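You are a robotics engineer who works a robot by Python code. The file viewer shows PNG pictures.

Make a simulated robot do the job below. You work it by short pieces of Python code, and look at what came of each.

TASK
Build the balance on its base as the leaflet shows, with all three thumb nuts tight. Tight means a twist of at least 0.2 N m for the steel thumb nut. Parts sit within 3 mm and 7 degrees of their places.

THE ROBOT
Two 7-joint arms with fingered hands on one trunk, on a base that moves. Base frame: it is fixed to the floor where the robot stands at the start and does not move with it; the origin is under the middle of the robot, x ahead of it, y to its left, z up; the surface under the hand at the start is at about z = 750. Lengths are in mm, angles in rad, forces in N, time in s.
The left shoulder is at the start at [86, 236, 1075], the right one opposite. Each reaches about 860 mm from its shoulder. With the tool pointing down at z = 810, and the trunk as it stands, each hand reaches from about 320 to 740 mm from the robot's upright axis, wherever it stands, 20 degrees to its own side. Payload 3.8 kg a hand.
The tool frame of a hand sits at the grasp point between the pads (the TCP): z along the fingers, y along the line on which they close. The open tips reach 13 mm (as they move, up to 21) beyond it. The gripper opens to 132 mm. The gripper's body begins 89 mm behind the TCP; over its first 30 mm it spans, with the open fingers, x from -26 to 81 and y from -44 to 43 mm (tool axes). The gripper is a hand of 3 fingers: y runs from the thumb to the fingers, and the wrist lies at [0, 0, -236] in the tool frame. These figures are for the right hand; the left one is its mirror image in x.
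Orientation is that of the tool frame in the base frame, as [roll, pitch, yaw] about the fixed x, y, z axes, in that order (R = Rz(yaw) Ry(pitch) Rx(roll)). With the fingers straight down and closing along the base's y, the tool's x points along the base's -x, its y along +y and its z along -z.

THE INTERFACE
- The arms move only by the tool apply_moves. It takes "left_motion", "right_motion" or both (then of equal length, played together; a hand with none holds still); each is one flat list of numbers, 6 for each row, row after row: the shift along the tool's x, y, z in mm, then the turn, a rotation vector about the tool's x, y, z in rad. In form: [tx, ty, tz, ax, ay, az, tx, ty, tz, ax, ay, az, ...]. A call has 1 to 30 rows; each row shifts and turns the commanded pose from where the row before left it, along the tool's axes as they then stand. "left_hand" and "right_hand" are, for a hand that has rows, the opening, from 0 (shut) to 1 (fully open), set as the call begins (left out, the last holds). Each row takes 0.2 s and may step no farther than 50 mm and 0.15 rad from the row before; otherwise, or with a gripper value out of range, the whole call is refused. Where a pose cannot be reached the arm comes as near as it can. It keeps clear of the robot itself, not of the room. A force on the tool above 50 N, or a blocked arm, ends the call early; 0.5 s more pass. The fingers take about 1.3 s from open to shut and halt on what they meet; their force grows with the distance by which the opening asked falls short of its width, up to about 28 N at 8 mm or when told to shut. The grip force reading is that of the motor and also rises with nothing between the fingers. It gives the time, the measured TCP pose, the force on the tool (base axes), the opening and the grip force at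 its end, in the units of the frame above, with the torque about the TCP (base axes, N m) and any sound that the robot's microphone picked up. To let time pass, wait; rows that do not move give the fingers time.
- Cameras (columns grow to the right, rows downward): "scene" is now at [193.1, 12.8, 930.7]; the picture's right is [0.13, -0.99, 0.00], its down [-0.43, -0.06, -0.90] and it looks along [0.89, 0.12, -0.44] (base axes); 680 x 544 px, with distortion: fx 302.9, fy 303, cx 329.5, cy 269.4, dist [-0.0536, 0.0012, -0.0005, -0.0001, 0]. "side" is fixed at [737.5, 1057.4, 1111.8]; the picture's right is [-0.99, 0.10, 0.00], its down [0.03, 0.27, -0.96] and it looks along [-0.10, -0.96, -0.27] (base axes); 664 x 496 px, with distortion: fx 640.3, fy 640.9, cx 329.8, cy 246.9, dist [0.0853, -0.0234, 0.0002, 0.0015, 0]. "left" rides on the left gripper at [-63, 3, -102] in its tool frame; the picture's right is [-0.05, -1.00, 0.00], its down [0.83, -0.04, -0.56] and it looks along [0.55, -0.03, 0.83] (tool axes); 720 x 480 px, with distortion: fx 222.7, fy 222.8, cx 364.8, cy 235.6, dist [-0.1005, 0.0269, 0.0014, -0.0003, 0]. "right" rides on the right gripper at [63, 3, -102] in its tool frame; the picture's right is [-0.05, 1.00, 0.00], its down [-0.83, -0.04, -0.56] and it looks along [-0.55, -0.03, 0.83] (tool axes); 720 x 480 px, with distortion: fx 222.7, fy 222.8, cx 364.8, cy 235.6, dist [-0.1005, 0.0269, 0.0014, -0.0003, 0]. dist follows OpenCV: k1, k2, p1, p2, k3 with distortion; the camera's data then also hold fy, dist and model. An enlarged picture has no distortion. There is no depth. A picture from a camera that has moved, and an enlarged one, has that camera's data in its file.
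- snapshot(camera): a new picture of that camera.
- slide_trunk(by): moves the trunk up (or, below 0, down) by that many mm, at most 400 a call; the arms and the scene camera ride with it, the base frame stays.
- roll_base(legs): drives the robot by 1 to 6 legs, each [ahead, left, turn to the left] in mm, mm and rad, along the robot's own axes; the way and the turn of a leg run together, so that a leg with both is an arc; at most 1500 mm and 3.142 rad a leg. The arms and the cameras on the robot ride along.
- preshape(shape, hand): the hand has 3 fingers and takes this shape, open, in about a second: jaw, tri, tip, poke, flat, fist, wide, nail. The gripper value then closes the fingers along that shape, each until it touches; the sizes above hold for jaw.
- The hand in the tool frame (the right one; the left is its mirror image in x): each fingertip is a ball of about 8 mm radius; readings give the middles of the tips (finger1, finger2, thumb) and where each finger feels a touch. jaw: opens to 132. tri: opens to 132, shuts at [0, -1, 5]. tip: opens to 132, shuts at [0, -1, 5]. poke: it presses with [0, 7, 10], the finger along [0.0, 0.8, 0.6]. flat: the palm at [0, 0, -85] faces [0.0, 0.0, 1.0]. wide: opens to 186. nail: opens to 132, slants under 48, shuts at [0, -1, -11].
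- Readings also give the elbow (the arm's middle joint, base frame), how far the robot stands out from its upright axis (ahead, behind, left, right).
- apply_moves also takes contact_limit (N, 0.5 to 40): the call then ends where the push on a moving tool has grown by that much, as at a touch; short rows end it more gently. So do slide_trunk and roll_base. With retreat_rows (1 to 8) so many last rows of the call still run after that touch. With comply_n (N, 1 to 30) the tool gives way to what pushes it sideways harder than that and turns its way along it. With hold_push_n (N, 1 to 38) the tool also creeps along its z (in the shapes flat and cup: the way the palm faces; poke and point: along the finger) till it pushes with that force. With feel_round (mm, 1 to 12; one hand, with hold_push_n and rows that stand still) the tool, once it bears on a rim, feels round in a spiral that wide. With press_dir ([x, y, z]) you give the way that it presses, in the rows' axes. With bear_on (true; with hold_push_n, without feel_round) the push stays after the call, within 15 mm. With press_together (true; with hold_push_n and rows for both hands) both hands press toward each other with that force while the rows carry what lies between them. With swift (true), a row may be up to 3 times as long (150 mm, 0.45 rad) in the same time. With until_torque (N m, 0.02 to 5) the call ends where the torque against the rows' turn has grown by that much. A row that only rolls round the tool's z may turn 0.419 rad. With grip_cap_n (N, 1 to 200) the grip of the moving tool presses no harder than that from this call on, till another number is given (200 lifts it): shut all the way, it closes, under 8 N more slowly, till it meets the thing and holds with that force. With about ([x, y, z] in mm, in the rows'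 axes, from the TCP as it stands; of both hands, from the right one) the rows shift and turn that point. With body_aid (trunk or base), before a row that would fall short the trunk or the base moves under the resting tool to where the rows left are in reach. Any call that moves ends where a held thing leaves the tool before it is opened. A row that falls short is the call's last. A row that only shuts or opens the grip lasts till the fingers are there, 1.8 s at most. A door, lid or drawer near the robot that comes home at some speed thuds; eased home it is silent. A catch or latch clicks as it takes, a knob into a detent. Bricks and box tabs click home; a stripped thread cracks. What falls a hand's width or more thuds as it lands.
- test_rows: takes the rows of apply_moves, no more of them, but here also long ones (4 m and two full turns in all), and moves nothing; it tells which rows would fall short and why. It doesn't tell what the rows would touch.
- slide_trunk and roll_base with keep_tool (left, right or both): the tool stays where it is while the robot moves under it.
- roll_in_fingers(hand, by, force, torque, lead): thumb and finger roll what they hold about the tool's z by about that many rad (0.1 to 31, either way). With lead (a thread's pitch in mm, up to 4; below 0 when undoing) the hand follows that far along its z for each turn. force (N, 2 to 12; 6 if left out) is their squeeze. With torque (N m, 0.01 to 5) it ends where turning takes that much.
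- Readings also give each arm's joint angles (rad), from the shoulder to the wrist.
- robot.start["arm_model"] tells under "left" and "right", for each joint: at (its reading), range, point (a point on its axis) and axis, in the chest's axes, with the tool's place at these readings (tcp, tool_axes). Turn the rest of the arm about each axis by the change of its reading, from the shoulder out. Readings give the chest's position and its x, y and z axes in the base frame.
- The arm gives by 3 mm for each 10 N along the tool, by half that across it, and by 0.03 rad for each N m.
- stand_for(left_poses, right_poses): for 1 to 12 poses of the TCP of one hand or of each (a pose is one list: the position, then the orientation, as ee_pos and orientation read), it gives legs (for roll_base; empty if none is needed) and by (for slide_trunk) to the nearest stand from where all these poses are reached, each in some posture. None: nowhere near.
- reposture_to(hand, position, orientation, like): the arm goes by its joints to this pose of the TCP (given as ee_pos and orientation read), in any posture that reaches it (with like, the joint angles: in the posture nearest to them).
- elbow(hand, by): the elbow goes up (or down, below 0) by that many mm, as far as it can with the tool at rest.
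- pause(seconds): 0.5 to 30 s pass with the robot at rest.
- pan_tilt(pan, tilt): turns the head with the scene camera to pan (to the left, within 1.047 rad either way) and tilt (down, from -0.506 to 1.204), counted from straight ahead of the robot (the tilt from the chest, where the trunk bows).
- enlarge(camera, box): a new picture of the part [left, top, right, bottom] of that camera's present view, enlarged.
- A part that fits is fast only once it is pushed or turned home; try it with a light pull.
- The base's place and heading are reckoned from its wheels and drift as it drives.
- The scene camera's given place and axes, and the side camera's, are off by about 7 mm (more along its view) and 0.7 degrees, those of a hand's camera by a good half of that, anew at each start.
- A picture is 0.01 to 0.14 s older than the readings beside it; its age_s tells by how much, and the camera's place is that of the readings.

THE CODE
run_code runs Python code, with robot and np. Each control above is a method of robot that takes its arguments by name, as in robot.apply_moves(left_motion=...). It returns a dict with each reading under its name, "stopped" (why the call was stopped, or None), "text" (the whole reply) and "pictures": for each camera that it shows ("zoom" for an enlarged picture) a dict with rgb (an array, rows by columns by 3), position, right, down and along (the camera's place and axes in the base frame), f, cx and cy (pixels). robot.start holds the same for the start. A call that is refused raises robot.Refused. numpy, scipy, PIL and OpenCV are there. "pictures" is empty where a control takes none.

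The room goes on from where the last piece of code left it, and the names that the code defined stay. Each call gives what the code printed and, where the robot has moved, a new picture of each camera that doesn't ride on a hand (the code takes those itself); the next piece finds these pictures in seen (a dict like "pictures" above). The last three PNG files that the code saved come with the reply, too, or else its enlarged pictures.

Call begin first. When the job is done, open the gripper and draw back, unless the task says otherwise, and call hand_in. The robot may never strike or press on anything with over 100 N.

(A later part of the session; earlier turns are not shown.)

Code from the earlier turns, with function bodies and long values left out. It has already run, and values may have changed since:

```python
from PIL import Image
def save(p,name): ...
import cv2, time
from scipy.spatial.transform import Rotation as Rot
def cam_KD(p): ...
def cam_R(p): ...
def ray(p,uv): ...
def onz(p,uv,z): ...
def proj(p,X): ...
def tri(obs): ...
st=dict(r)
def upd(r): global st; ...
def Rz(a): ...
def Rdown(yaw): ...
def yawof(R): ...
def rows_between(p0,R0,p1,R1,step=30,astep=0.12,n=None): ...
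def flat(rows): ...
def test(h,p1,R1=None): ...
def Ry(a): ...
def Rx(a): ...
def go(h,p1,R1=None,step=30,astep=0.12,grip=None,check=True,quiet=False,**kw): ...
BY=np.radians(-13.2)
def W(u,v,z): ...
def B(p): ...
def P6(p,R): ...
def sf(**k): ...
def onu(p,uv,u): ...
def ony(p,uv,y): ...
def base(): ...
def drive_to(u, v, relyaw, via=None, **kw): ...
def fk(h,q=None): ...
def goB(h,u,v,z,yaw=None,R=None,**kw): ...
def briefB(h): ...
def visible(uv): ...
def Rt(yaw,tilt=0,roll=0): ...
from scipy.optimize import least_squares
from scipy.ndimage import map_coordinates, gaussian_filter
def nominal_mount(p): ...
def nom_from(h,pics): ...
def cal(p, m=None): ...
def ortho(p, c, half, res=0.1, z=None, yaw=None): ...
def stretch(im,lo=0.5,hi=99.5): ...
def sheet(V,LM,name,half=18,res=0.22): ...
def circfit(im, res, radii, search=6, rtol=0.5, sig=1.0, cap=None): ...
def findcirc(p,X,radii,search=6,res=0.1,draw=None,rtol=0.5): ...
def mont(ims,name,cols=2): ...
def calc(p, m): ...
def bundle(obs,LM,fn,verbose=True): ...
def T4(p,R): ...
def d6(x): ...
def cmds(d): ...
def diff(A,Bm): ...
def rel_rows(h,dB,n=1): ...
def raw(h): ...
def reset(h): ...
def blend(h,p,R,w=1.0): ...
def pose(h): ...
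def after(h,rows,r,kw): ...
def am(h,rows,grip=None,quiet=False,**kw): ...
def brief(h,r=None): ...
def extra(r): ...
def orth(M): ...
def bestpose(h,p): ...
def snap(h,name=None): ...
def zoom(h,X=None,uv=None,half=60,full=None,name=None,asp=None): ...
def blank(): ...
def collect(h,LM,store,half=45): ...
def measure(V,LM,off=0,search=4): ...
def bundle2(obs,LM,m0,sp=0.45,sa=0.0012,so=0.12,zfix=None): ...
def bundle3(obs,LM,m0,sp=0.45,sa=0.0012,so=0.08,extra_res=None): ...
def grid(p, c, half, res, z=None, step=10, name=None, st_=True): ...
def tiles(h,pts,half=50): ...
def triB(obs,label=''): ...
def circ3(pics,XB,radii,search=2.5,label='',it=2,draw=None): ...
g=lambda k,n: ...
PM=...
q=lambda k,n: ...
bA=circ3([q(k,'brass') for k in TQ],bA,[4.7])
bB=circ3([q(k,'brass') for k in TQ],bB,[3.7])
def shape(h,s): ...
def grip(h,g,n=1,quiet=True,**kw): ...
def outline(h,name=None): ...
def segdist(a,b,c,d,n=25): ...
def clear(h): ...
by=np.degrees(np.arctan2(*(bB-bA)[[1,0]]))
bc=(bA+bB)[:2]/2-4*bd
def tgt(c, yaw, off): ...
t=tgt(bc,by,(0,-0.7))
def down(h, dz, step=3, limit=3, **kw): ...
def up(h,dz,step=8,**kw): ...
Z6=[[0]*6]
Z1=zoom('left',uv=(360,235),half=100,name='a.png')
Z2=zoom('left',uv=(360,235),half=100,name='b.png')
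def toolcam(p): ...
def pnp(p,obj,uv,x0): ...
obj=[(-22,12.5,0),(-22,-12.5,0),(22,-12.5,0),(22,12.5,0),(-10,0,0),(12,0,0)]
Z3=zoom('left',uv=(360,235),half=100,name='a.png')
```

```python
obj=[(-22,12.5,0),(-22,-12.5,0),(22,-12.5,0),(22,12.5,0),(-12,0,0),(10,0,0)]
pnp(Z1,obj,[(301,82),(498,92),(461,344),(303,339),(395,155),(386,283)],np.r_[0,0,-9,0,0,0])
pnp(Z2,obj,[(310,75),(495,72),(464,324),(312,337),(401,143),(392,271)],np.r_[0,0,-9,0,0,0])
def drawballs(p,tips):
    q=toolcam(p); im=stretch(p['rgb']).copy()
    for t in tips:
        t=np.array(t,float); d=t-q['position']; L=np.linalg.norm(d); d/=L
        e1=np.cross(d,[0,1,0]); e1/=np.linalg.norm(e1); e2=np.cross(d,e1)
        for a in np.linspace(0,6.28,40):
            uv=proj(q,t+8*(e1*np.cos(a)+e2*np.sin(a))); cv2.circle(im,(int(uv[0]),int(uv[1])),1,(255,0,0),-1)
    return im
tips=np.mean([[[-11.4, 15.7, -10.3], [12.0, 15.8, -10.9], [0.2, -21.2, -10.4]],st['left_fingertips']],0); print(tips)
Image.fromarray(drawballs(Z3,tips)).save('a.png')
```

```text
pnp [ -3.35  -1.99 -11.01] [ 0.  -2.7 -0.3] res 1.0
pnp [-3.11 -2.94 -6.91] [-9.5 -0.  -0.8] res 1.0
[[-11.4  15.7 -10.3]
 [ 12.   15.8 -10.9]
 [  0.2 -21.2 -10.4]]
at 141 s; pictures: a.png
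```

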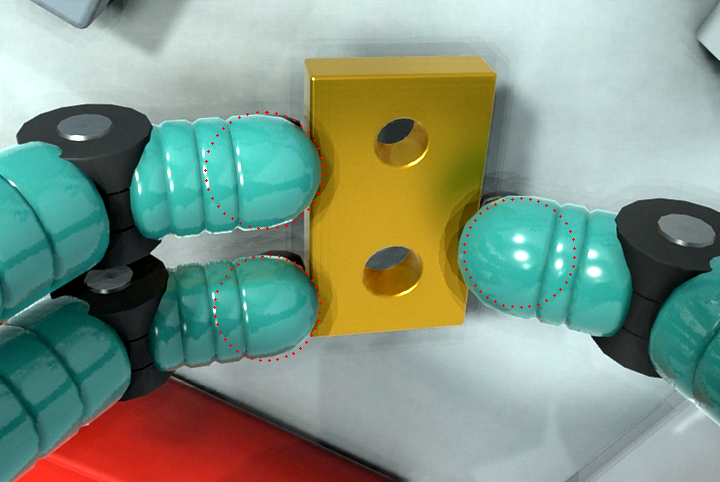

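```python
p=B(pose('left')[0])
down('left',p[2]-756,step=4,limit=3); down('left',756-749,step=1,limit=2.5)
grip('left',34/132,quiet=False)
up('left',30)
shape('left','tip'); grip('left',34/132); print(st['left_fingertips'])
Z1=zoom('left',X=W(*bc,758),half=80)
a1,_,_=findcirc(cal(Z1),W(*bA),[4.7],search=4); a2,_,_=findcirc(cal(Z1),W(*bB),[3.7],search=4); bA,bB=B(a1),B(a2); print(bA,bB)
by=np.degrees(np.arctan2(*(bB-bA)[[1,0]])); bd=(bB-bA)[:2]/np.linalg.norm((bB-bA)[:2]); bc=(bA+bB)[:2]/2-1*bd
t=tgt(bc,by,(0,-0.7)); goB('left',*t,779,by)
down('left',779-768,step=3,limit=3); down('left',7,step=0.7,limit=2)
zoom('side',uv=(235,292),half=40,name='b.png');
```

```text
left B=[747.1 267.7 755.6] raw=[747.8 268.8 754.8] yaw=121.5 tilt=0.0 FB=[-0.6  0.4 -0.2] T=[0.03, 0.0, -0.01] w=17.6 gf=4.7
   >> left_touch: [[-11.3, 10.2, -7.5], [11.4, 9.6, -8.2], [-1.0, -16.7, -2.9]]
left B=[746.7 267.4 753.4] raw=[746.7 267.4 753.4] yaw=121.5 tilt=0.0 FB=[-0.1 -0.4 -0.2] T=[0.01, 0.0, -0.01] w=17.5 gf=5.0 STOP:stopped in row 5 (left hand): the force on the tool changed by as much as was asked; the commanded pose now lies on the row's line, as far along as the tool got
   >> left_touch: [[-12.0, 11.4, -8.5], [12.4, 11.0, -9.0], [-1.3, -15.0, -3.6]] | stopped in row 5 (left hand): the force on the tool changed by as much as was asked; the commanded pose now lies on the row's line, as far along as the tool got
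left B=[746.7 267.4 753.4] raw=[746.7 267.5 753.3] yaw=121.5 tilt=0.0 FB=[ 0.3  0.1 -0.2] T=[0.0, 0.01, -0.04] w=33.6 gf=0.0
   >> left_mean force: [-0.1, 0.23, 0.39] | right_mean force: [-0.12, 0.18, 0.13]
left B=[746.7 267.2 782.4] raw=[746.7 267.1 781.5] yaw=121.5 tilt=0.0 FB=[ 0.4 -0.3 -0.2] T=[0.02, 0.03, 0.0] w=33.8 gf=0.0
[[-12.0, 21.3, 4.0], [12.2, 21.8, 5.0], [0.0, -23.6, 3.0]]
[753.025 261.955 758.028] [741.635 280.574 757.988]
left B=[747.3 269.7 779.4] raw=[747.4 269.1 780.3] yaw=121.5 tilt=0.0 FB=[ 1.3  0.5 -0.4] T=[-0.01, 0.0, -0.01] w=34.5 gf=0.1
left B=[747.3 269.8 768.7] raw=[747.4 270.2 769.5] yaw=121.5 tilt=0.1 FB=[ 0.3 -1.  -0.8] T=[-0.01, -0.01, 0.01] w=34.7 gf=0.2
left B=[746.4 270.1 765.4] raw=[746.4 270.1 765.4] yaw=121.5 tilt=0.1 FB=[0.5 0.6 0.2] T=[0.0, 0.02, 0.0] w=34.8 gf=0.0 STOP:stopped in row 10 (left hand): the force on the tool changed by as much as was asked; the commanded pose now lies on the row's line, as far along as the tool got
   >> left_touch: [[-11.4, 24.4, 14.8], -, -] | stopped in row 10 (left hand): the force on the tool changed by as much as was asked; the commanded pose now lies on the row's line, as far along as the tool got
at 154 s; pictures: scene, side, b.png
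```

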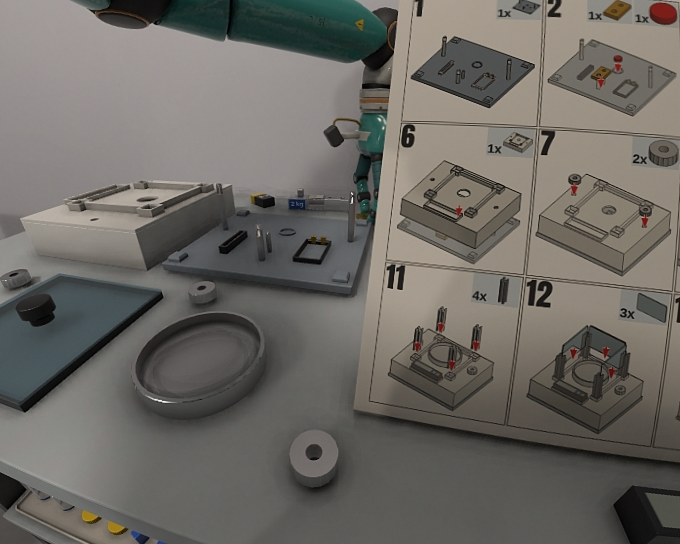

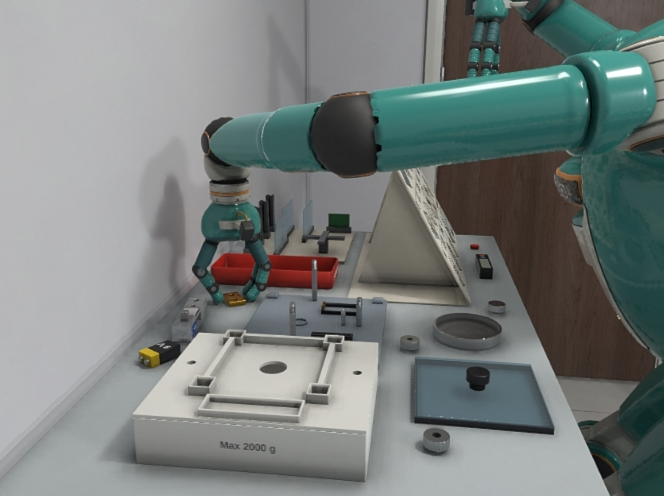

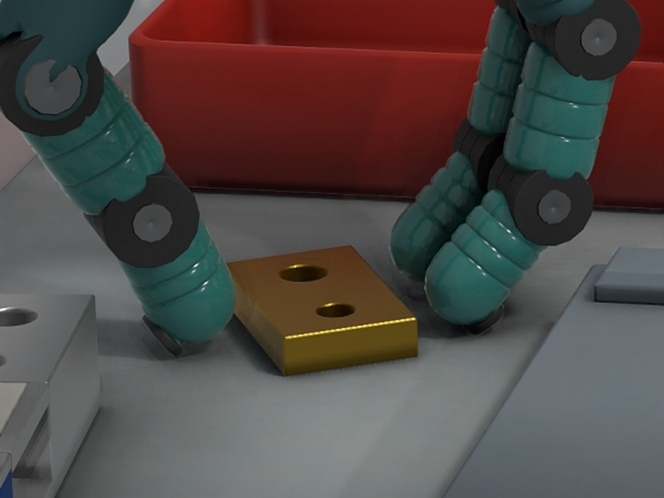

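```python
r=am('left',Z6*4,hold_push_n=3)
r=am('left',Z6*6,grip=0,grip_cap_n=5,hold_push_n=3); print(st['left_fingertips'])
a=zoom('side',uv=(235,292),half=40)
r=up('left',12,step=3); print(st['left_fingertips'])
b=zoom('side',uv=(235,292),half=40)
Z2=zoom('left',uv=(360,225),half=100)
mont([a['rgb'],b['rgb'],Z2['rgb']],'a.png',3)
```

```text
left B=[746.4 270.4 765.3] raw=[746.4 270.4 765.3] yaw=121.5 tilt=0.0 FB=[-0.8  0.   2.6] T=[0.03, -0.01, -0.01] w=35.1 gf=0.0
   >> left_mean force: [-0.15, -0.06, 3.05] | left_touch: [[-11.5, 24.8, 13.8], -, [0.0, -29.1, 14.0]] | right_mean force: [-0.25, 0.1, 0.02]
left B=[747.4 270.7 764.1] raw=[747.4 270.7 764.1] yaw=121.5 tilt=0.0 FB=[ 0.  -0.5  3.2] T=[-0.01, 0.03, 0.0] w=22.5 gf=4.7
   >> left_mean force: [0.59, 0.45, 3.26] | left_touch: [[-10.3, 14.3, 9.6], [12.0, 12.6, 6.1], [-0.2, -14.2, 7.0]] | right_mean force: [0.39, -0.12, -0.08]
[[-12.4, 19.2, 5.1], [12.5, 18.4, 4.9], [-0.6, -20.1, 3.9]]
left B=[747.5 271.  772.4] raw=[747.5 271.  772.4] yaw=121.5 tilt=0.0 FB=[-0.3 -0.6  0.7] T=[0.02, -0.03, -0.02] w=8.0 gf=0.2 STOP:stopped in row 4 (left hand): the held thing left the tool; the commanded pose is now the measured one
   >> left_touch: [[-7.1, 10.8, 13.8], -, [0.0, -14.0, 14.0]] | stopped in row 4 (left hand): the held thing left the tool; the commanded pose is now the measured one
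[[-11.3, 11.9, 5.3], [12.1, 12.8, 4.8], [0.6, -13.5, 3.8]]
at 157 s; pictures: scene, side
```

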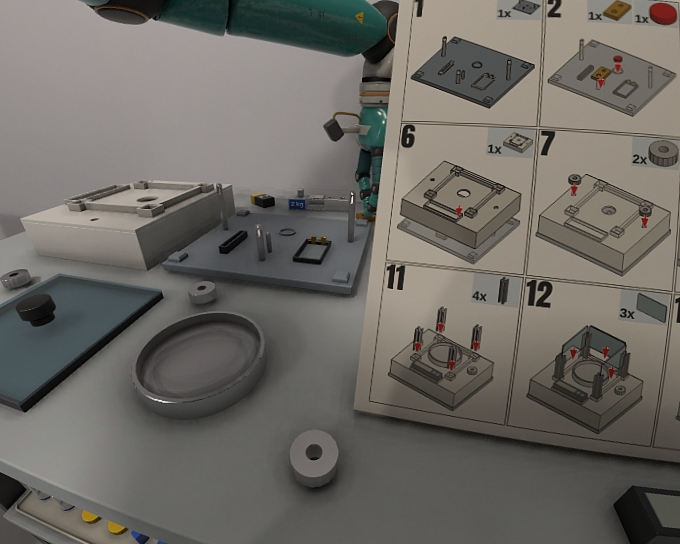

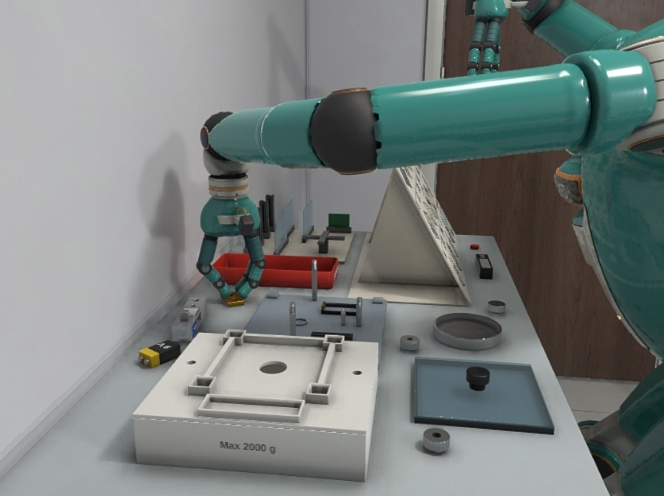

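```python
up('left',10); shape('left','nail'); grip('left',34/132)
Z1=zoom('left',X=W(*bc,758),half=80)
a1,_,_=findcirc(cal(Z1),W(*bA),[4.7],search=4); a2,_,_=findcirc(cal(Z1),W(*bB),[3.7],search=4); bA,bB=B(a1),B(a2); print(bA,bB)
mont([a['rgb'],b['rgb'],Z2['rgb'],Z1['rgb']],'a.png',2)
```

```text
left B=[747.8 271.5 782.3] raw=[748.1 272.  782.2] yaw=121.5 tilt=0.0 FB=[ 1.   0.6 -0.1] T=[0.0, 0.02, 0.02] w=0.0 gf=5.0
[755.564 263.355 758.028] [744.52  282.45  757.988]
at 162 s; pictures: scene, side, a.png
```

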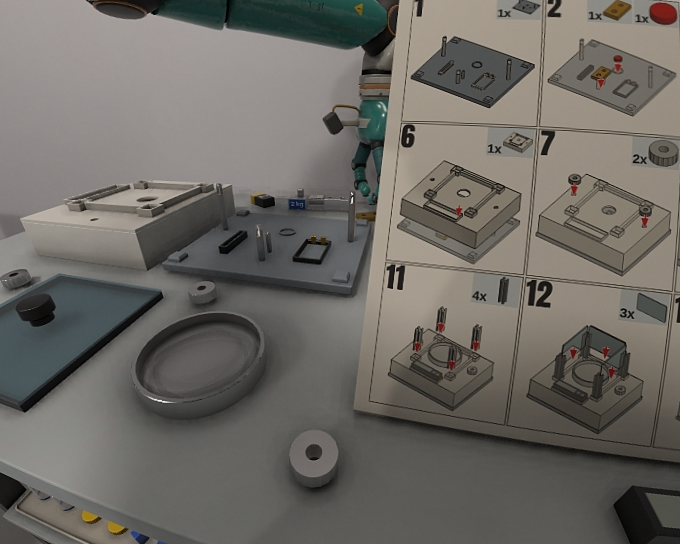

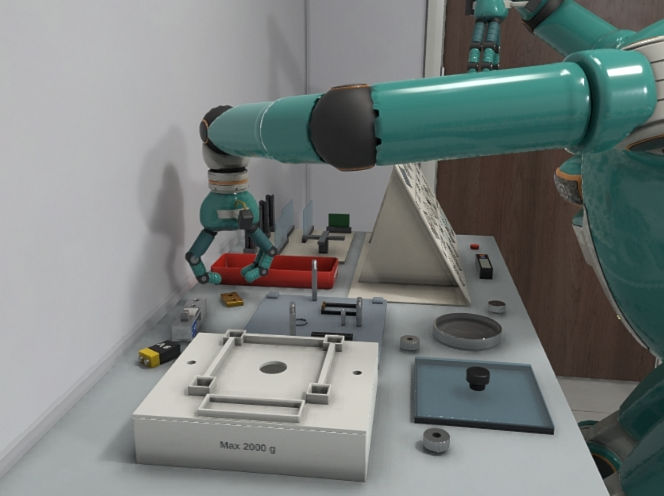

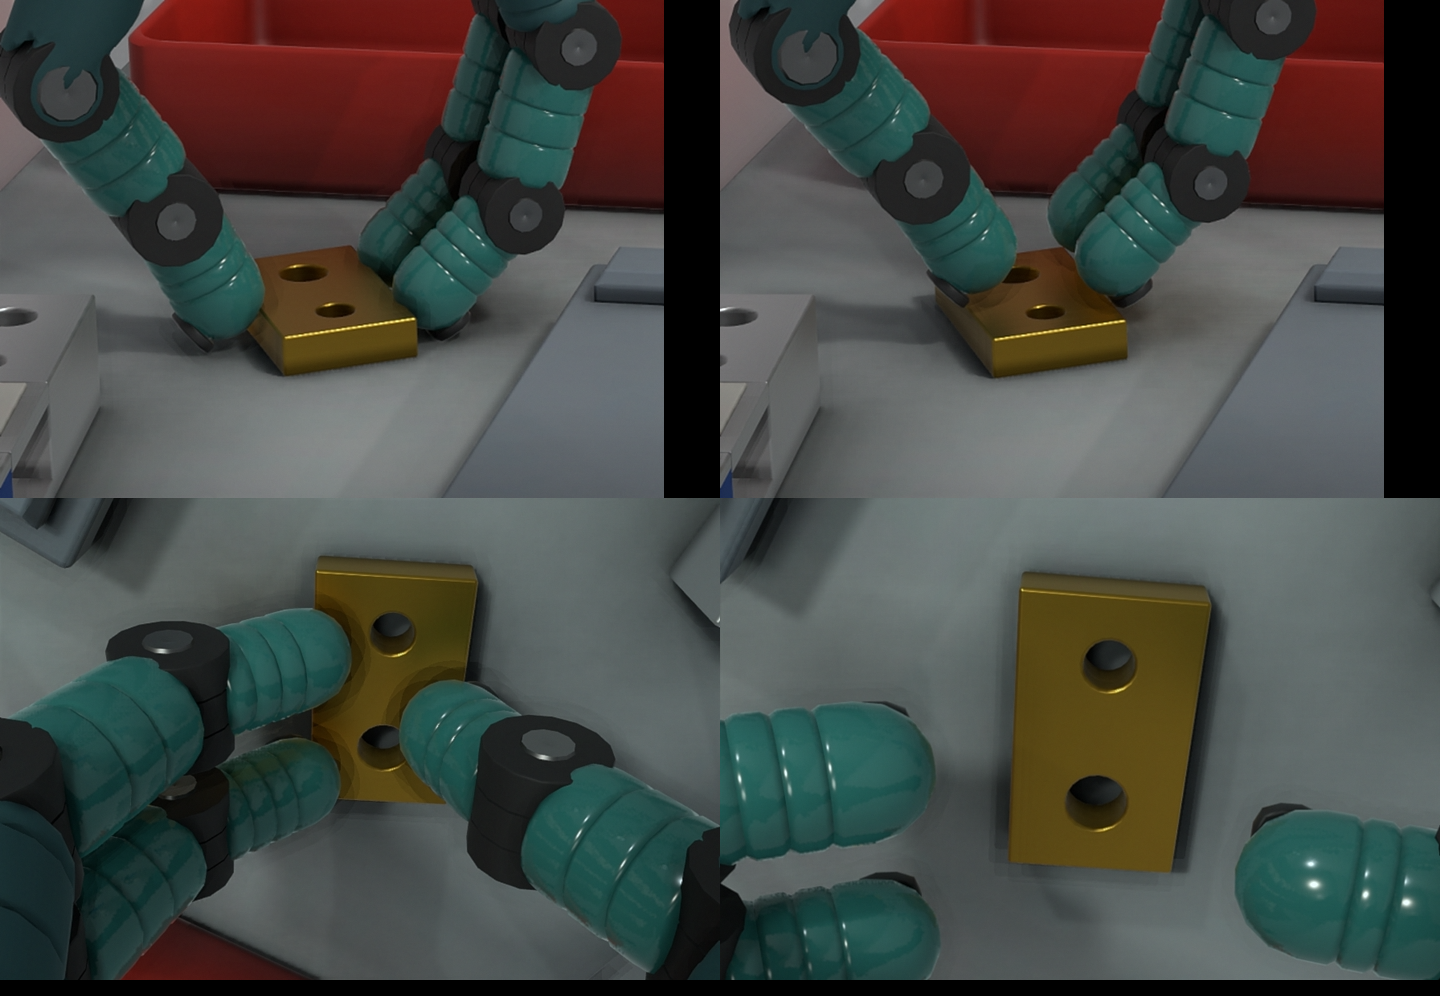

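```python
by=np.degrees(np.arctan2(*(bB-bA)[[1,0]])); bd=(bB-bA)[:2]/np.linalg.norm((bB-bA)[:2]); bc=(bA+bB)[:2]/2-1*bd
t=tgt(bc,by,(0,-0.7)); goB('left',*t,775,by,quiet=True)
down('left',775-753,step=4,limit=3)
r=am('left',Z6*8,hold_push_n=3); print(st['left_fingertips'])
r=am('left',Z6*3,grip=0,grip_cap_n=8,hold_push_n=3); print(st['left_fingertips'])
a=zoom('side',uv=(235,292),half=40)
r=up('left',16,step=8); print(st['left_fingertips'])
b=zoom('side',uv=(235,288),half=40)
Z2=zoom('left',uv=(360,235),half=100)
mont([a['rgb'],b['rgb'],Z2['rgb']],'a.png',2)
```

```text
left B=[750.3 270.7 752.1] raw=[749.7 269.6 751.1] yaw=120.0 tilt=0.1 FB=[ 0.3 -0.5 -0.6] T=[-0.01, -0.02, 0.02] w=34.9 gf=0.0
left B=[750.  270.6 747.6] raw=[750.  270.6 747.6] yaw=119.9 tilt=0.1 FB=[-0.3  1.   4.2] T=[-0.02, 0.04, -0.02] w=34.0 gf=0.1
   >> left_mean force: [-0.21, 0.3, 1.8] | left_touch: [[-11.1, 19.8, -2.7], [11.9, 19.3, -3.5], -] | right_mean force: [-0.09, 0.03, -0.1]
[[-11.9, 25.1, -11.1], [11.6, 25.3, -11.6], [0.5, -25.8, -11.9]]
left B=[750.  270.5 747.1] raw=[750.  270.5 747.1] yaw=119.9 tilt=0.0 FB=[ 0.5 -0.8  1.6] T=[-0.01, 0.07, 0.01] w=23.0 gf=8.4
   >> left_mean force: [-0.31, -0.36, 2.87] | left_touch: [[-11.3, 12.9, -8.5], [12.4, 14.0, -7.4], [0.3, -13.7, -11.2]] | right_mean force: [-0.12, 0.23, 0.09]
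[[-12.6, 18.5, -11.1], [12.4, 18.3, -10.4], [0.1, -22.1, -13.4]]
left B=[749.7 270.8 762.1] raw=[749.4 271.  761.1] yaw=119.9 tilt=0.0 FB=[ 0.3 -0.1 -1.1] T=[0.03, -0.01, 0.0] w=20.7 gf=7.5
   >> left_touch: [[-10.7, 12.0, -10.2], [11.0, 11.9, -10.8], [-0.5, -13.9, -10.0]]
[[-12.6, 18.5, -11.1], [12.4, 18.3, -10.4], [-0.4, -20.4, -11.4]]
at 168 s; pictures: scene, side, a.png
```

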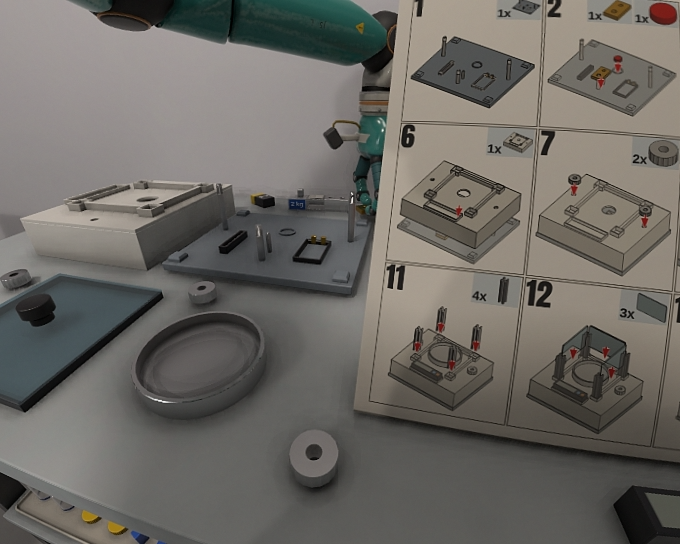

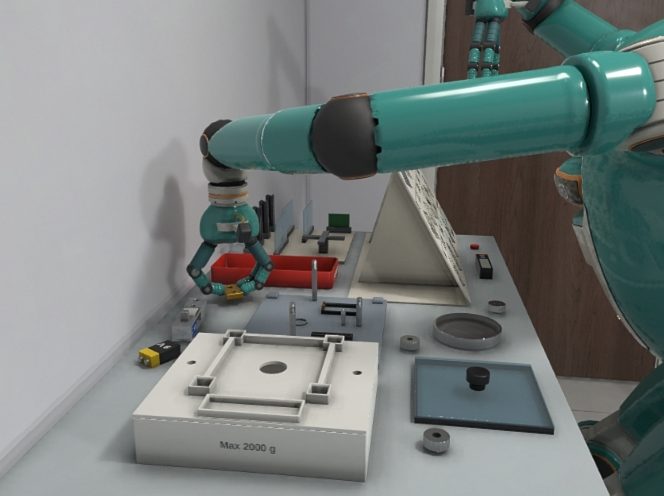

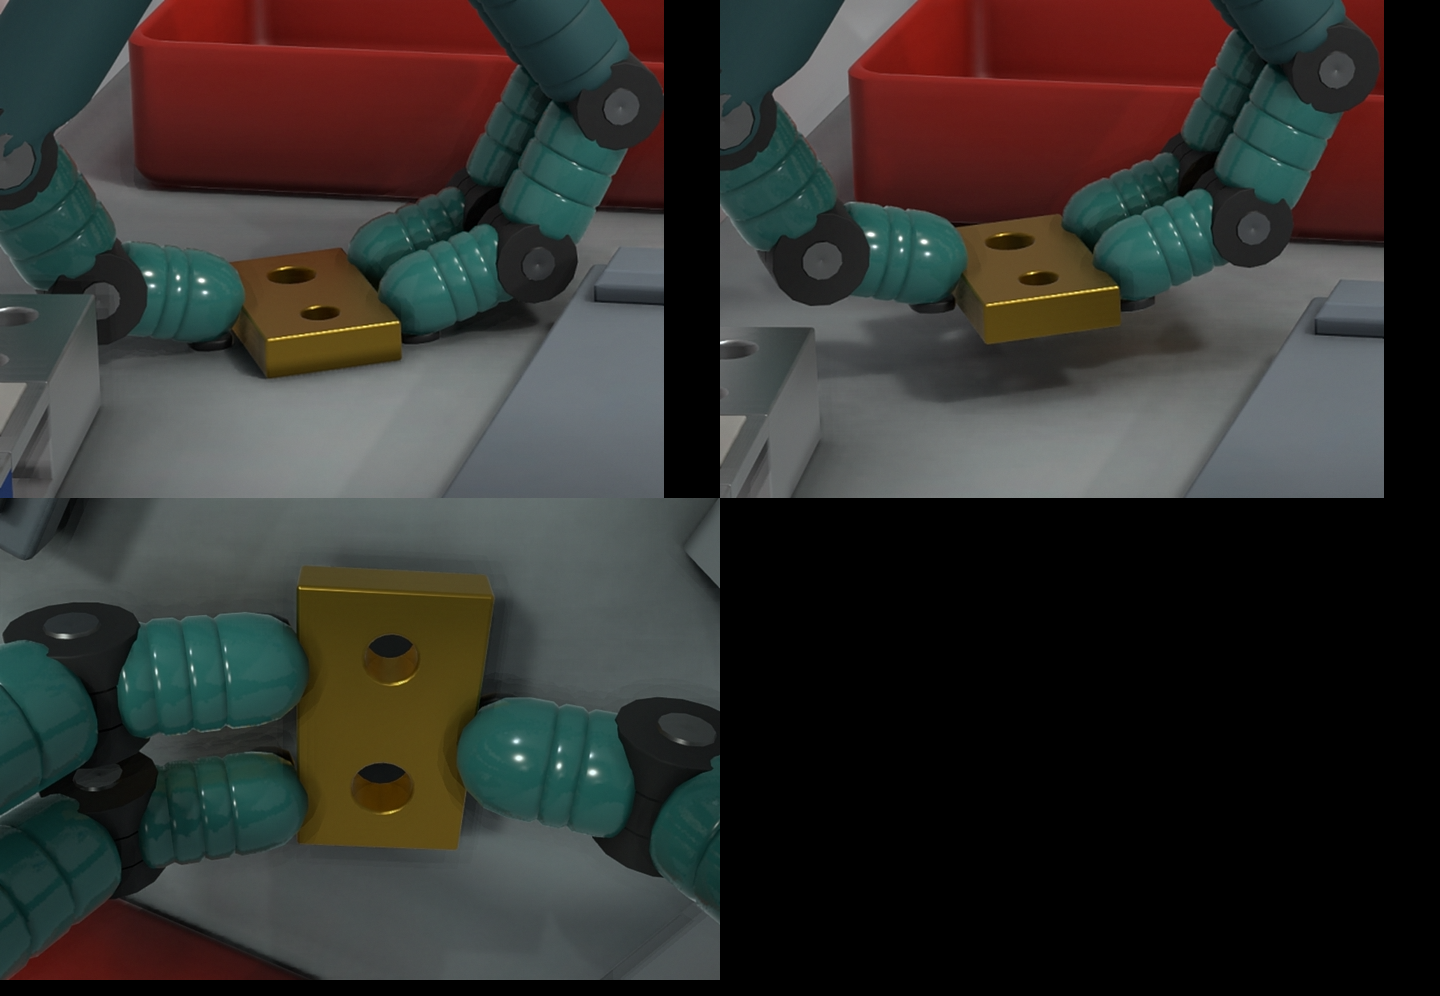

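```python
def seg(a,b,n=12,t0=0.08,t1=0.92):
    a=np.array(a,float); b=np.array(b,float); t=np.linspace(t0,t1,n)[:,None]
    d=(b-a)/np.linalg.norm(b-a); return np.c_[a+(b-a)*t,np.tile(d,(n,1))]
def circ(c,r,n=24,a0=0,a1=2*np.pi):
    th=np.linspace(a0,a1,n,endpoint=False)
    return np.c_[c[0]+r*np.cos(th),c[1]+r*np.sin(th),np.full(n,c[2]),-np.sin(th),np.cos(th),np.zeros(n)]
def rect(L,Wd,z=0,n=10,c=(0,0)):
    P=[(c[0]-L/2,c[1]-Wd/2,z),(c[0]+L/2,c[1]-Wd/2,z),(c[0]+L/2,c[1]+Wd/2,z),(c[0]-L/2,c[1]+Wd/2,z)]
    return np.vstack([seg(P[i],P[(i+1)%4],n) for i in range(4)])
def xf(x,M): 
    R=Rot.from_rotvec(x[3:6]).as_matrix(); return M[:,:3]@R.T+x[:3], M[:,3:]@R.T
def edgefit(cams,M,x0,free=(0,1,2,3,4,5),ranges=(14,8,4,3),prior=None,draw=None,minmag=2.0):
    # cams: pictures whose camera is given in the frame of x; M: points+tangents, or one such array per camera
    x=np.array(x0,float); free=list(free); Ms=M if isinstance(M,list) else [M]*len(cams)
    G=[gaussian_filter(c['rgb'].astype(float),(1,1,0)) for c in cams]
    for rg in ranges:
        data=[]
        for c,g,Mi in zip(cams,G,Ms):
            X,T=xf(x,Mi); uv=proj(c,X); tv=proj(c,X+0.1*T)-uv; tv/=np.linalg.norm(tv,axis=1)[:,None]+1e-9; nv=np.c_[-tv[:,1],tv[:,0]]
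            s=np.arange(-rg-1,rg+1.01,0.5); prof=0
            for o in(-2,0,2):
                Pq=uv[:,None]+s[None,:,None]*nv[:,None]+o*tv[:,None]
                prof=prof+np.stack([map_coordinates(g[...,k],[Pq[...,1],Pq[...,0]],order=1,mode='nearest') for k in range(3)],-1)/3
            d=np.linalg.norm(prof[:,2:]-prof[:,:-2],axis=-1); ss=s[1:-1]
            j=np.argmax(d*np.exp(-0.5*(ss/(rg*0.9))**2),1); mg=d[np.arange(len(j)),j]
            H_,W_=g.shape[:2]; ok=(mg>minmag)&(uv[:,0]>3)&(uv[:,0]<W_-3)&(uv[:,1]>3)&(uv[:,1]<H_-3)
            data.append((c,Mi[ok],(uv+ss[j][:,None]*nv)[ok],nv[ok]))
        def res(v):
            y=x.copy(); y[free]=v
            out=[((proj(c,xf(y,Mi)[0])-t)*n).sum(1) for c,Mi,t,n in data]
            if prior is not None: out.append((y-np.array(x0))[free]/np.array(prior)[free])
            return np.concatenate(out)
        o=least_squares(res,x[free],loss='cauchy',f_scale=max(1.0,rg/5),x_scale=np.array([1,1,1,.02,.02,.02])[free]); x[free]=o.x
    r_=o.fun; print('edgefit',x[:3].round(2),np.degrees(x[3:]).round(2),'med res %.2f px'%np.median(np.abs(r_)),'n',len(r_))
    if draw is not None:
        for c,Mi in zip(cams,Ms):
            im=stretch(c['rgb']).copy()
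            for u_,v_ in proj(c,xf(x,Mi)[0]): cv2.circle(im,(int(round(u_)),int(round(v_))),1,(255,0,0),-1)
            draw.append(im)
    return x
Mbr=np.vstack([seg((-22,-12.5,0),(-22,12.5,0)),seg((22,-12.5,0),(22,12.5,0)),seg((-22,-12.5,0),(-10,-12.5,0),5),seg((11,-12.5,0),(22,-12.5,0),5),seg((-22,12.5,0),(-17,12.5,0),3),seg((-5,12.5,0),(5,12.5,0),4),circ((-12,0,0),3.75),circ((10,0,0),4.75)])
up('left',85,step=10)
goB('left',620,375,850,60,step=15,astep=0.06,quiet=True)
goB('left',552,375,835,0,step=15,astep=0.06)
Z2=zoom('left',uv=(360,215),half=110); dr=[]
xb=edgefit([toolcam(Z2)],Mbr,np.r_[-0.5,-1.5,-10.5,0,0,0],draw=dr); mont(dr,'a.png',1)
```

```text
left B=[750.  270.7 846.8] raw=[750.5 270.5 846.3] yaw=119.9 tilt=0.0 FB=[-0.3  0.2 -1.6] T=[0.0, -0.02, -0.03] w=18.6 gf=8.1
   >> left_touch: [[-11.1, 11.6, -5.5], [12.0, 11.8, -6.4], [-0.4, -14.9, -4.0]]
left B=[551.8 375.1 835.3] raw=[551.2 375.3 836.5] yaw=0.0 tilt=0.2 FB=[-0.   0.1  0.6] T=[-0.02, -0.02, 0.0] w=18.5 gf=7.8
   >> left_touch: [[-10.8, 10.1, -7.0], [12.0, 11.2, -7.3], [0.2, -14.9, -4.2]]
edgefit [ -2.28  -2.36 -11.05] [-8.8  13.92 -0.17] med res 0.88 px n 73
at 178 s; pictures: scene, side, a.png
```

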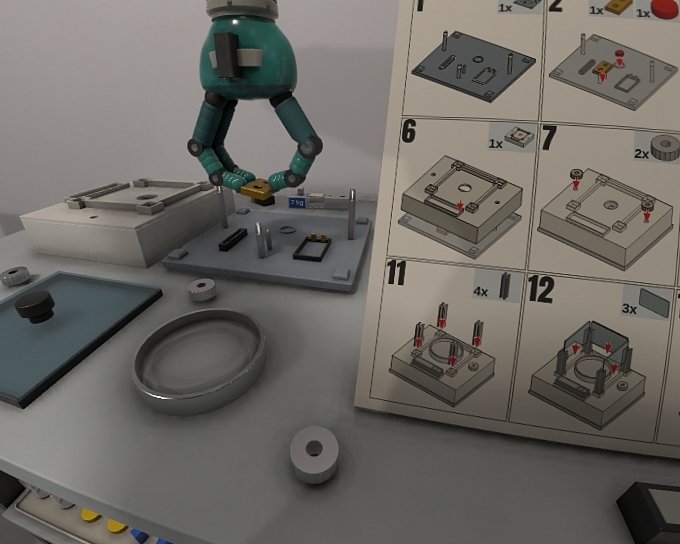

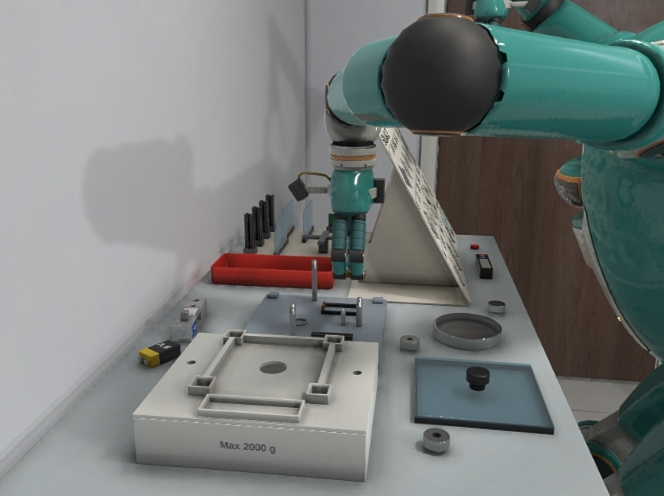

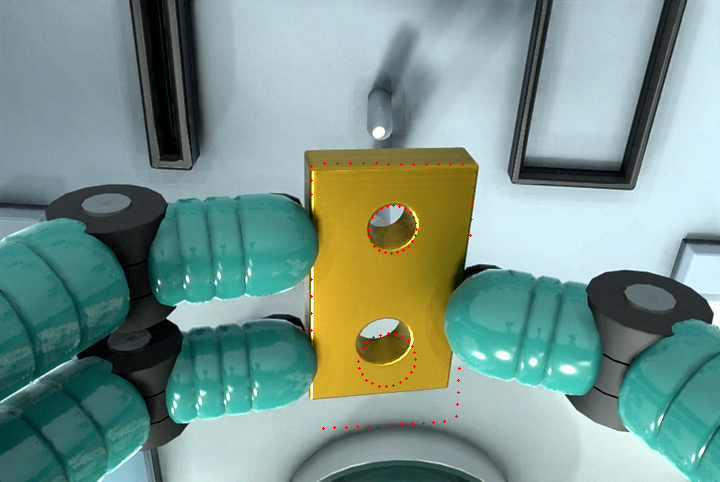

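```python
xb=pnp(Z2,obj,[(311,168),(477,166),(447,387),(314,398),(394,227),(385,342)],np.r_[0,0,-9,0,0,0])
dr=[]; xb=edgefit([toolcam(Z2)],Mbr,xb,ranges=(4,3,3),draw=dr)
def look(cam,XB,half=40,name=None):
    f=robot.snapshot(camera=cam)['pictures'][cam]
    return zoom(cam,uv=proj(f,W(*XB))+OFF.get(cam,0),half=half,name=name)
OFF={}
a=look('side',(552,375,822),45); b=look('scene',(552,375,822),50)
mont([dr[0],a['rgb'],b['rgb']],'a.png',2)
```

```text
pnp [-1.58 -2.32 -6.66] [-9.5 -0.7 -0.5] res 1.6
edgefit [-2.74 -2.03 -8.69] [-10.74  -1.6   -0.17] med res 0.43 px n 89
at 178 s; pictures: a.png
```

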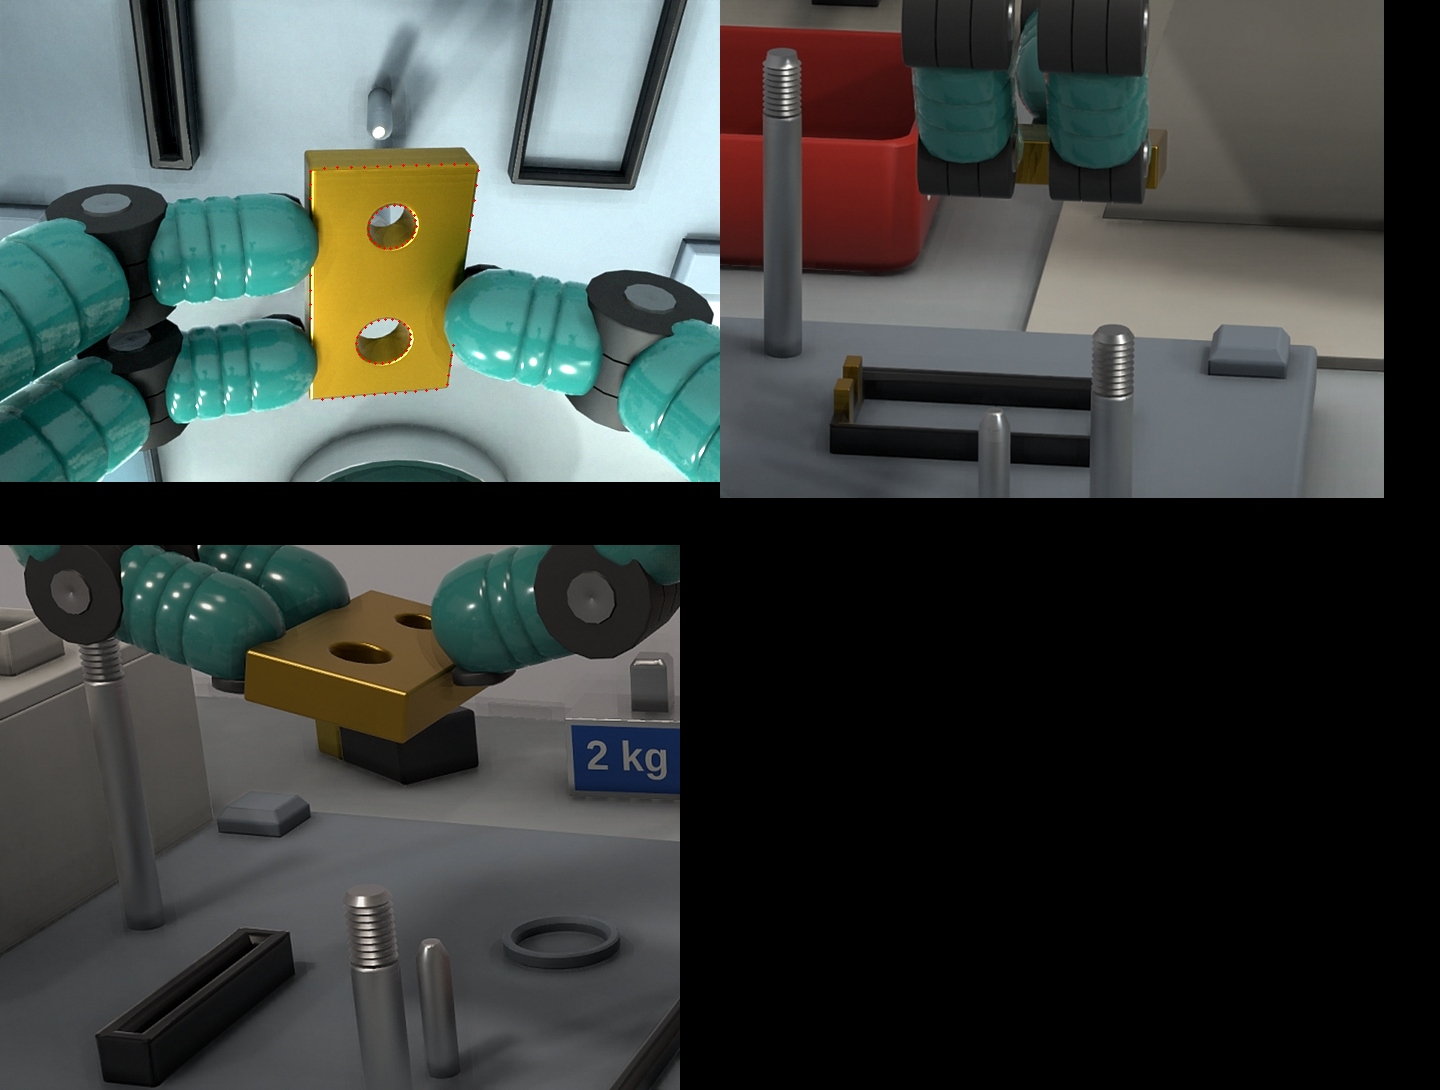

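```python
def anchor(p,XB,uv):
    # turn a camera a little so that the known point XB falls on uv
    q=dict(p); d0=ray(p,uv)[0]; d1=W(*XB)-np.array(p['position']); d1/=np.linalg.norm(d1)
    ax=np.cross(d0,d1); R=Rot.from_rotvec(ax).as_matrix()
    for k in('right','down','along'): q[k]=R@np.array(p[k])
    return q
def intool(h,X,p=None):
    t,R=(p['tcp'] if p else pose(h)); return R.T@(X-t)
sa=anchor(a,PM['S0'],(393.5,329)); sb=anchor(b,PM['S0'],(368,347))
print('checks',proj(sa,W(*PM['pin'])),proj(sa,W(*PM['SR'])),proj(sb,W(*PM['pin'])),proj(sb,W(*PM['ring'])))
for lab,o in [('c1',[(cal(Z2),(314,398)),(sb,(247,107))]),('c2',[(cal(Z2),(447,387)),(sb,(406,147))]),('big',[(cal(Z2),(385,342)),(sb,(361,108))]),('c3',[(cal(Z2),(311,168)),(sb,(371,46))]),('c1s',[(cal(Z2),(314,398)),(sa,(438,141))])]:
    X,e=tri(o); print(lab,B(X).round(2),e,intool('left',X,Z2).round(2))
blank()
```

```text
checks [275.503 411.965] [60.013 63.65 ] [436.438 397.93 ] [574.985 386.858]
c1 [532.55 385.09 846.07] [0.16, 0.16] [ 19.26   9.76 -10.05]
c2 [533.   360.76 841.69] [0.17, 0.17] [ 18.84 -14.59  -5.74]
big [544.04 372.93 843.84] [0.08, 0.08] [ 7.78 -2.42 -7.83]
c3 [575.38 385.87 845.32] [0.22, 0.22] [-23.57  10.5   -9.2 ]
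c1s [532.64 384.87 846.45] [0.28, 0.28] [ 19.17   9.54 -10.43]
at 178 s; pictures: a.png
```

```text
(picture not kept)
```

```python
def place_pose(x,pt,XB,yaw):
    Rp=Rot.from_rotvec(x[3:6]).as_matrix(); R=Rdown(BY+np.radians(yaw))@Rp.T
    return W(*XB)-R@(x[:3]+Rp@np.array(pt,float)),R
xb=np.r_[-2.2,-2.3,-7.8,np.radians([-10,-1,-0.3])]
p,R=place_pose(xb,(10,0,6),(540.8,375,809.5),0)
go('left',p,R,step=8,astep=0.05)
Z2=zoom('left',uv=(360,215),half=110); dr=[]
x2=edgefit([toolcam(Z2)],Mbr,xb,free=(0,1,3,5),ranges=(5,3,3),draw=dr)
a=look('side',(552,375,808),35); b=look('scene',(545,375,808),40)
mont([dr[0],a['rgb'],b['rgb']],'a.png',2)
```

```text
left B=[548.7 375.7 807.4] raw=[550.1 374.7 807.4] yaw=-0.2 tilt=10.2 FB=[ 0.2 -0.4  0. ] T=[0.0, -0.02, 0.01] w=18.5 gf=8.1
   >> left_touch: [[-10.6, 11.0, -7.4], [11.1, 11.0, -6.6], [0.4, -15.0, -4.5]]
edgefit [-2.25 -2.06 -7.8 ] [-9.7  -1.   -0.08] med res 0.58 px n 89
at 179 s; pictures: scene, side, a.png
```

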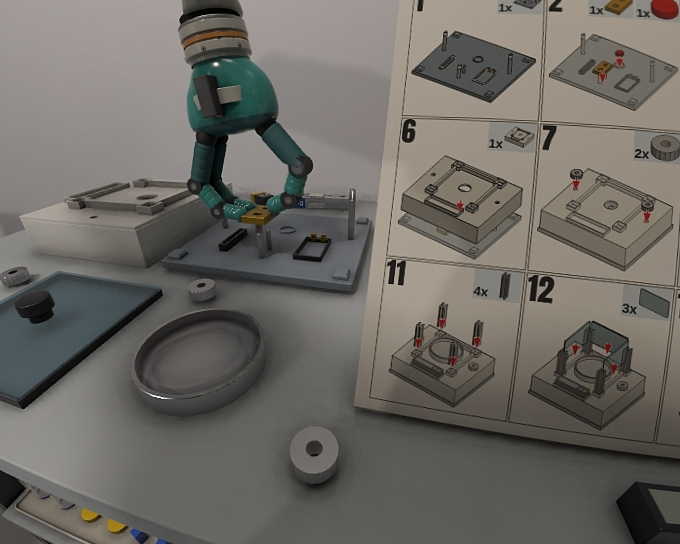

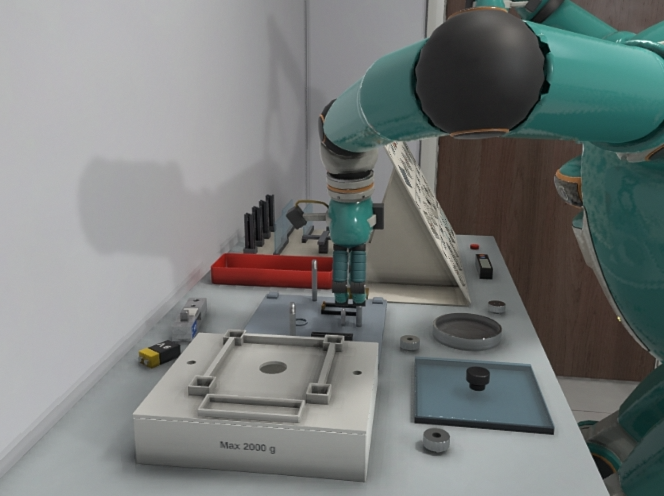

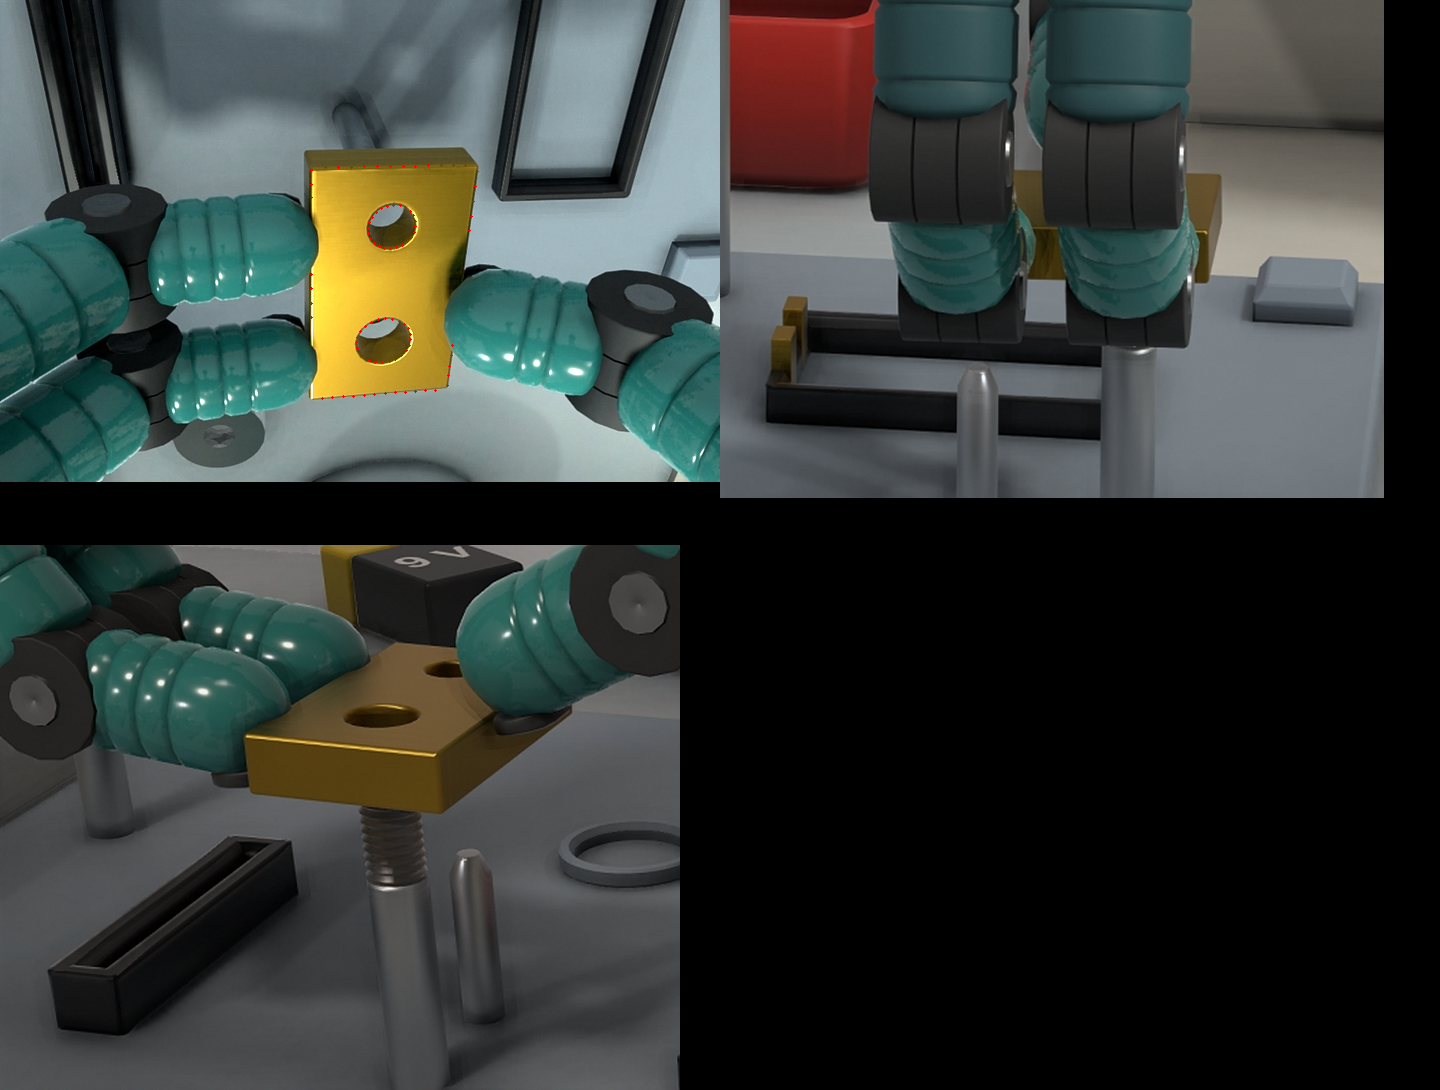

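```python
def shift(h,du=0,dv=0,dz=0,n=1,quiet=True,**kw): return am(h,rel_rows(h,(du,dv,dz),n),quiet=quiet,**kw)
shift('left',0.4,-0.2)
r=down('left',12,step=1.5,limit=2)
if not r['stopped']: r=down('left',17,step=1.5,limit=2)
Z2=zoom('left',uv=(360,215),half=110); b=look('scene',(545,375,785),40)
mont([Z2['rgb'],b['rgb']],'a.png',2)
```

```text
left B=[549.1 375.6 795.5] raw=[549.1 376.  795.7] yaw=-0.1 tilt=10.1 FB=[-0.3  0.1 -0.5] T=[0.04, 0.01, -0.01] w=18.5 gf=8.0
   >> left_touch: [[-10.5, 11.3, -7.0], [11.7, 10.9, -7.5], [0.0, -15.7, -4.3]]
left B=[548.6 375.5 790.3] raw=[548.6 375.5 790.3] yaw=-0.0 tilt=10.2 FB=[-0.6 -0.  -1. ] T=[-0.02, 0.02, -0.02] w=18.4 gf=8.1 STOP:stopped in row 8 (left hand): the force on the tool changed by as much as was asked; the commanded pose now lies on the row's line, as far along as the tool got
   >> left_touch: [[-10.8, 11.5, -6.4], [11.9, 11.7, -6.8], [0.3, -15.1, -4.6]] | stopped in row 8 (left hand): the force on the tool changed by as much as was asked; the commanded pose now lies on the row's line, as far along as the tool got
at 183 s; pictures: scene, side, a.png
```

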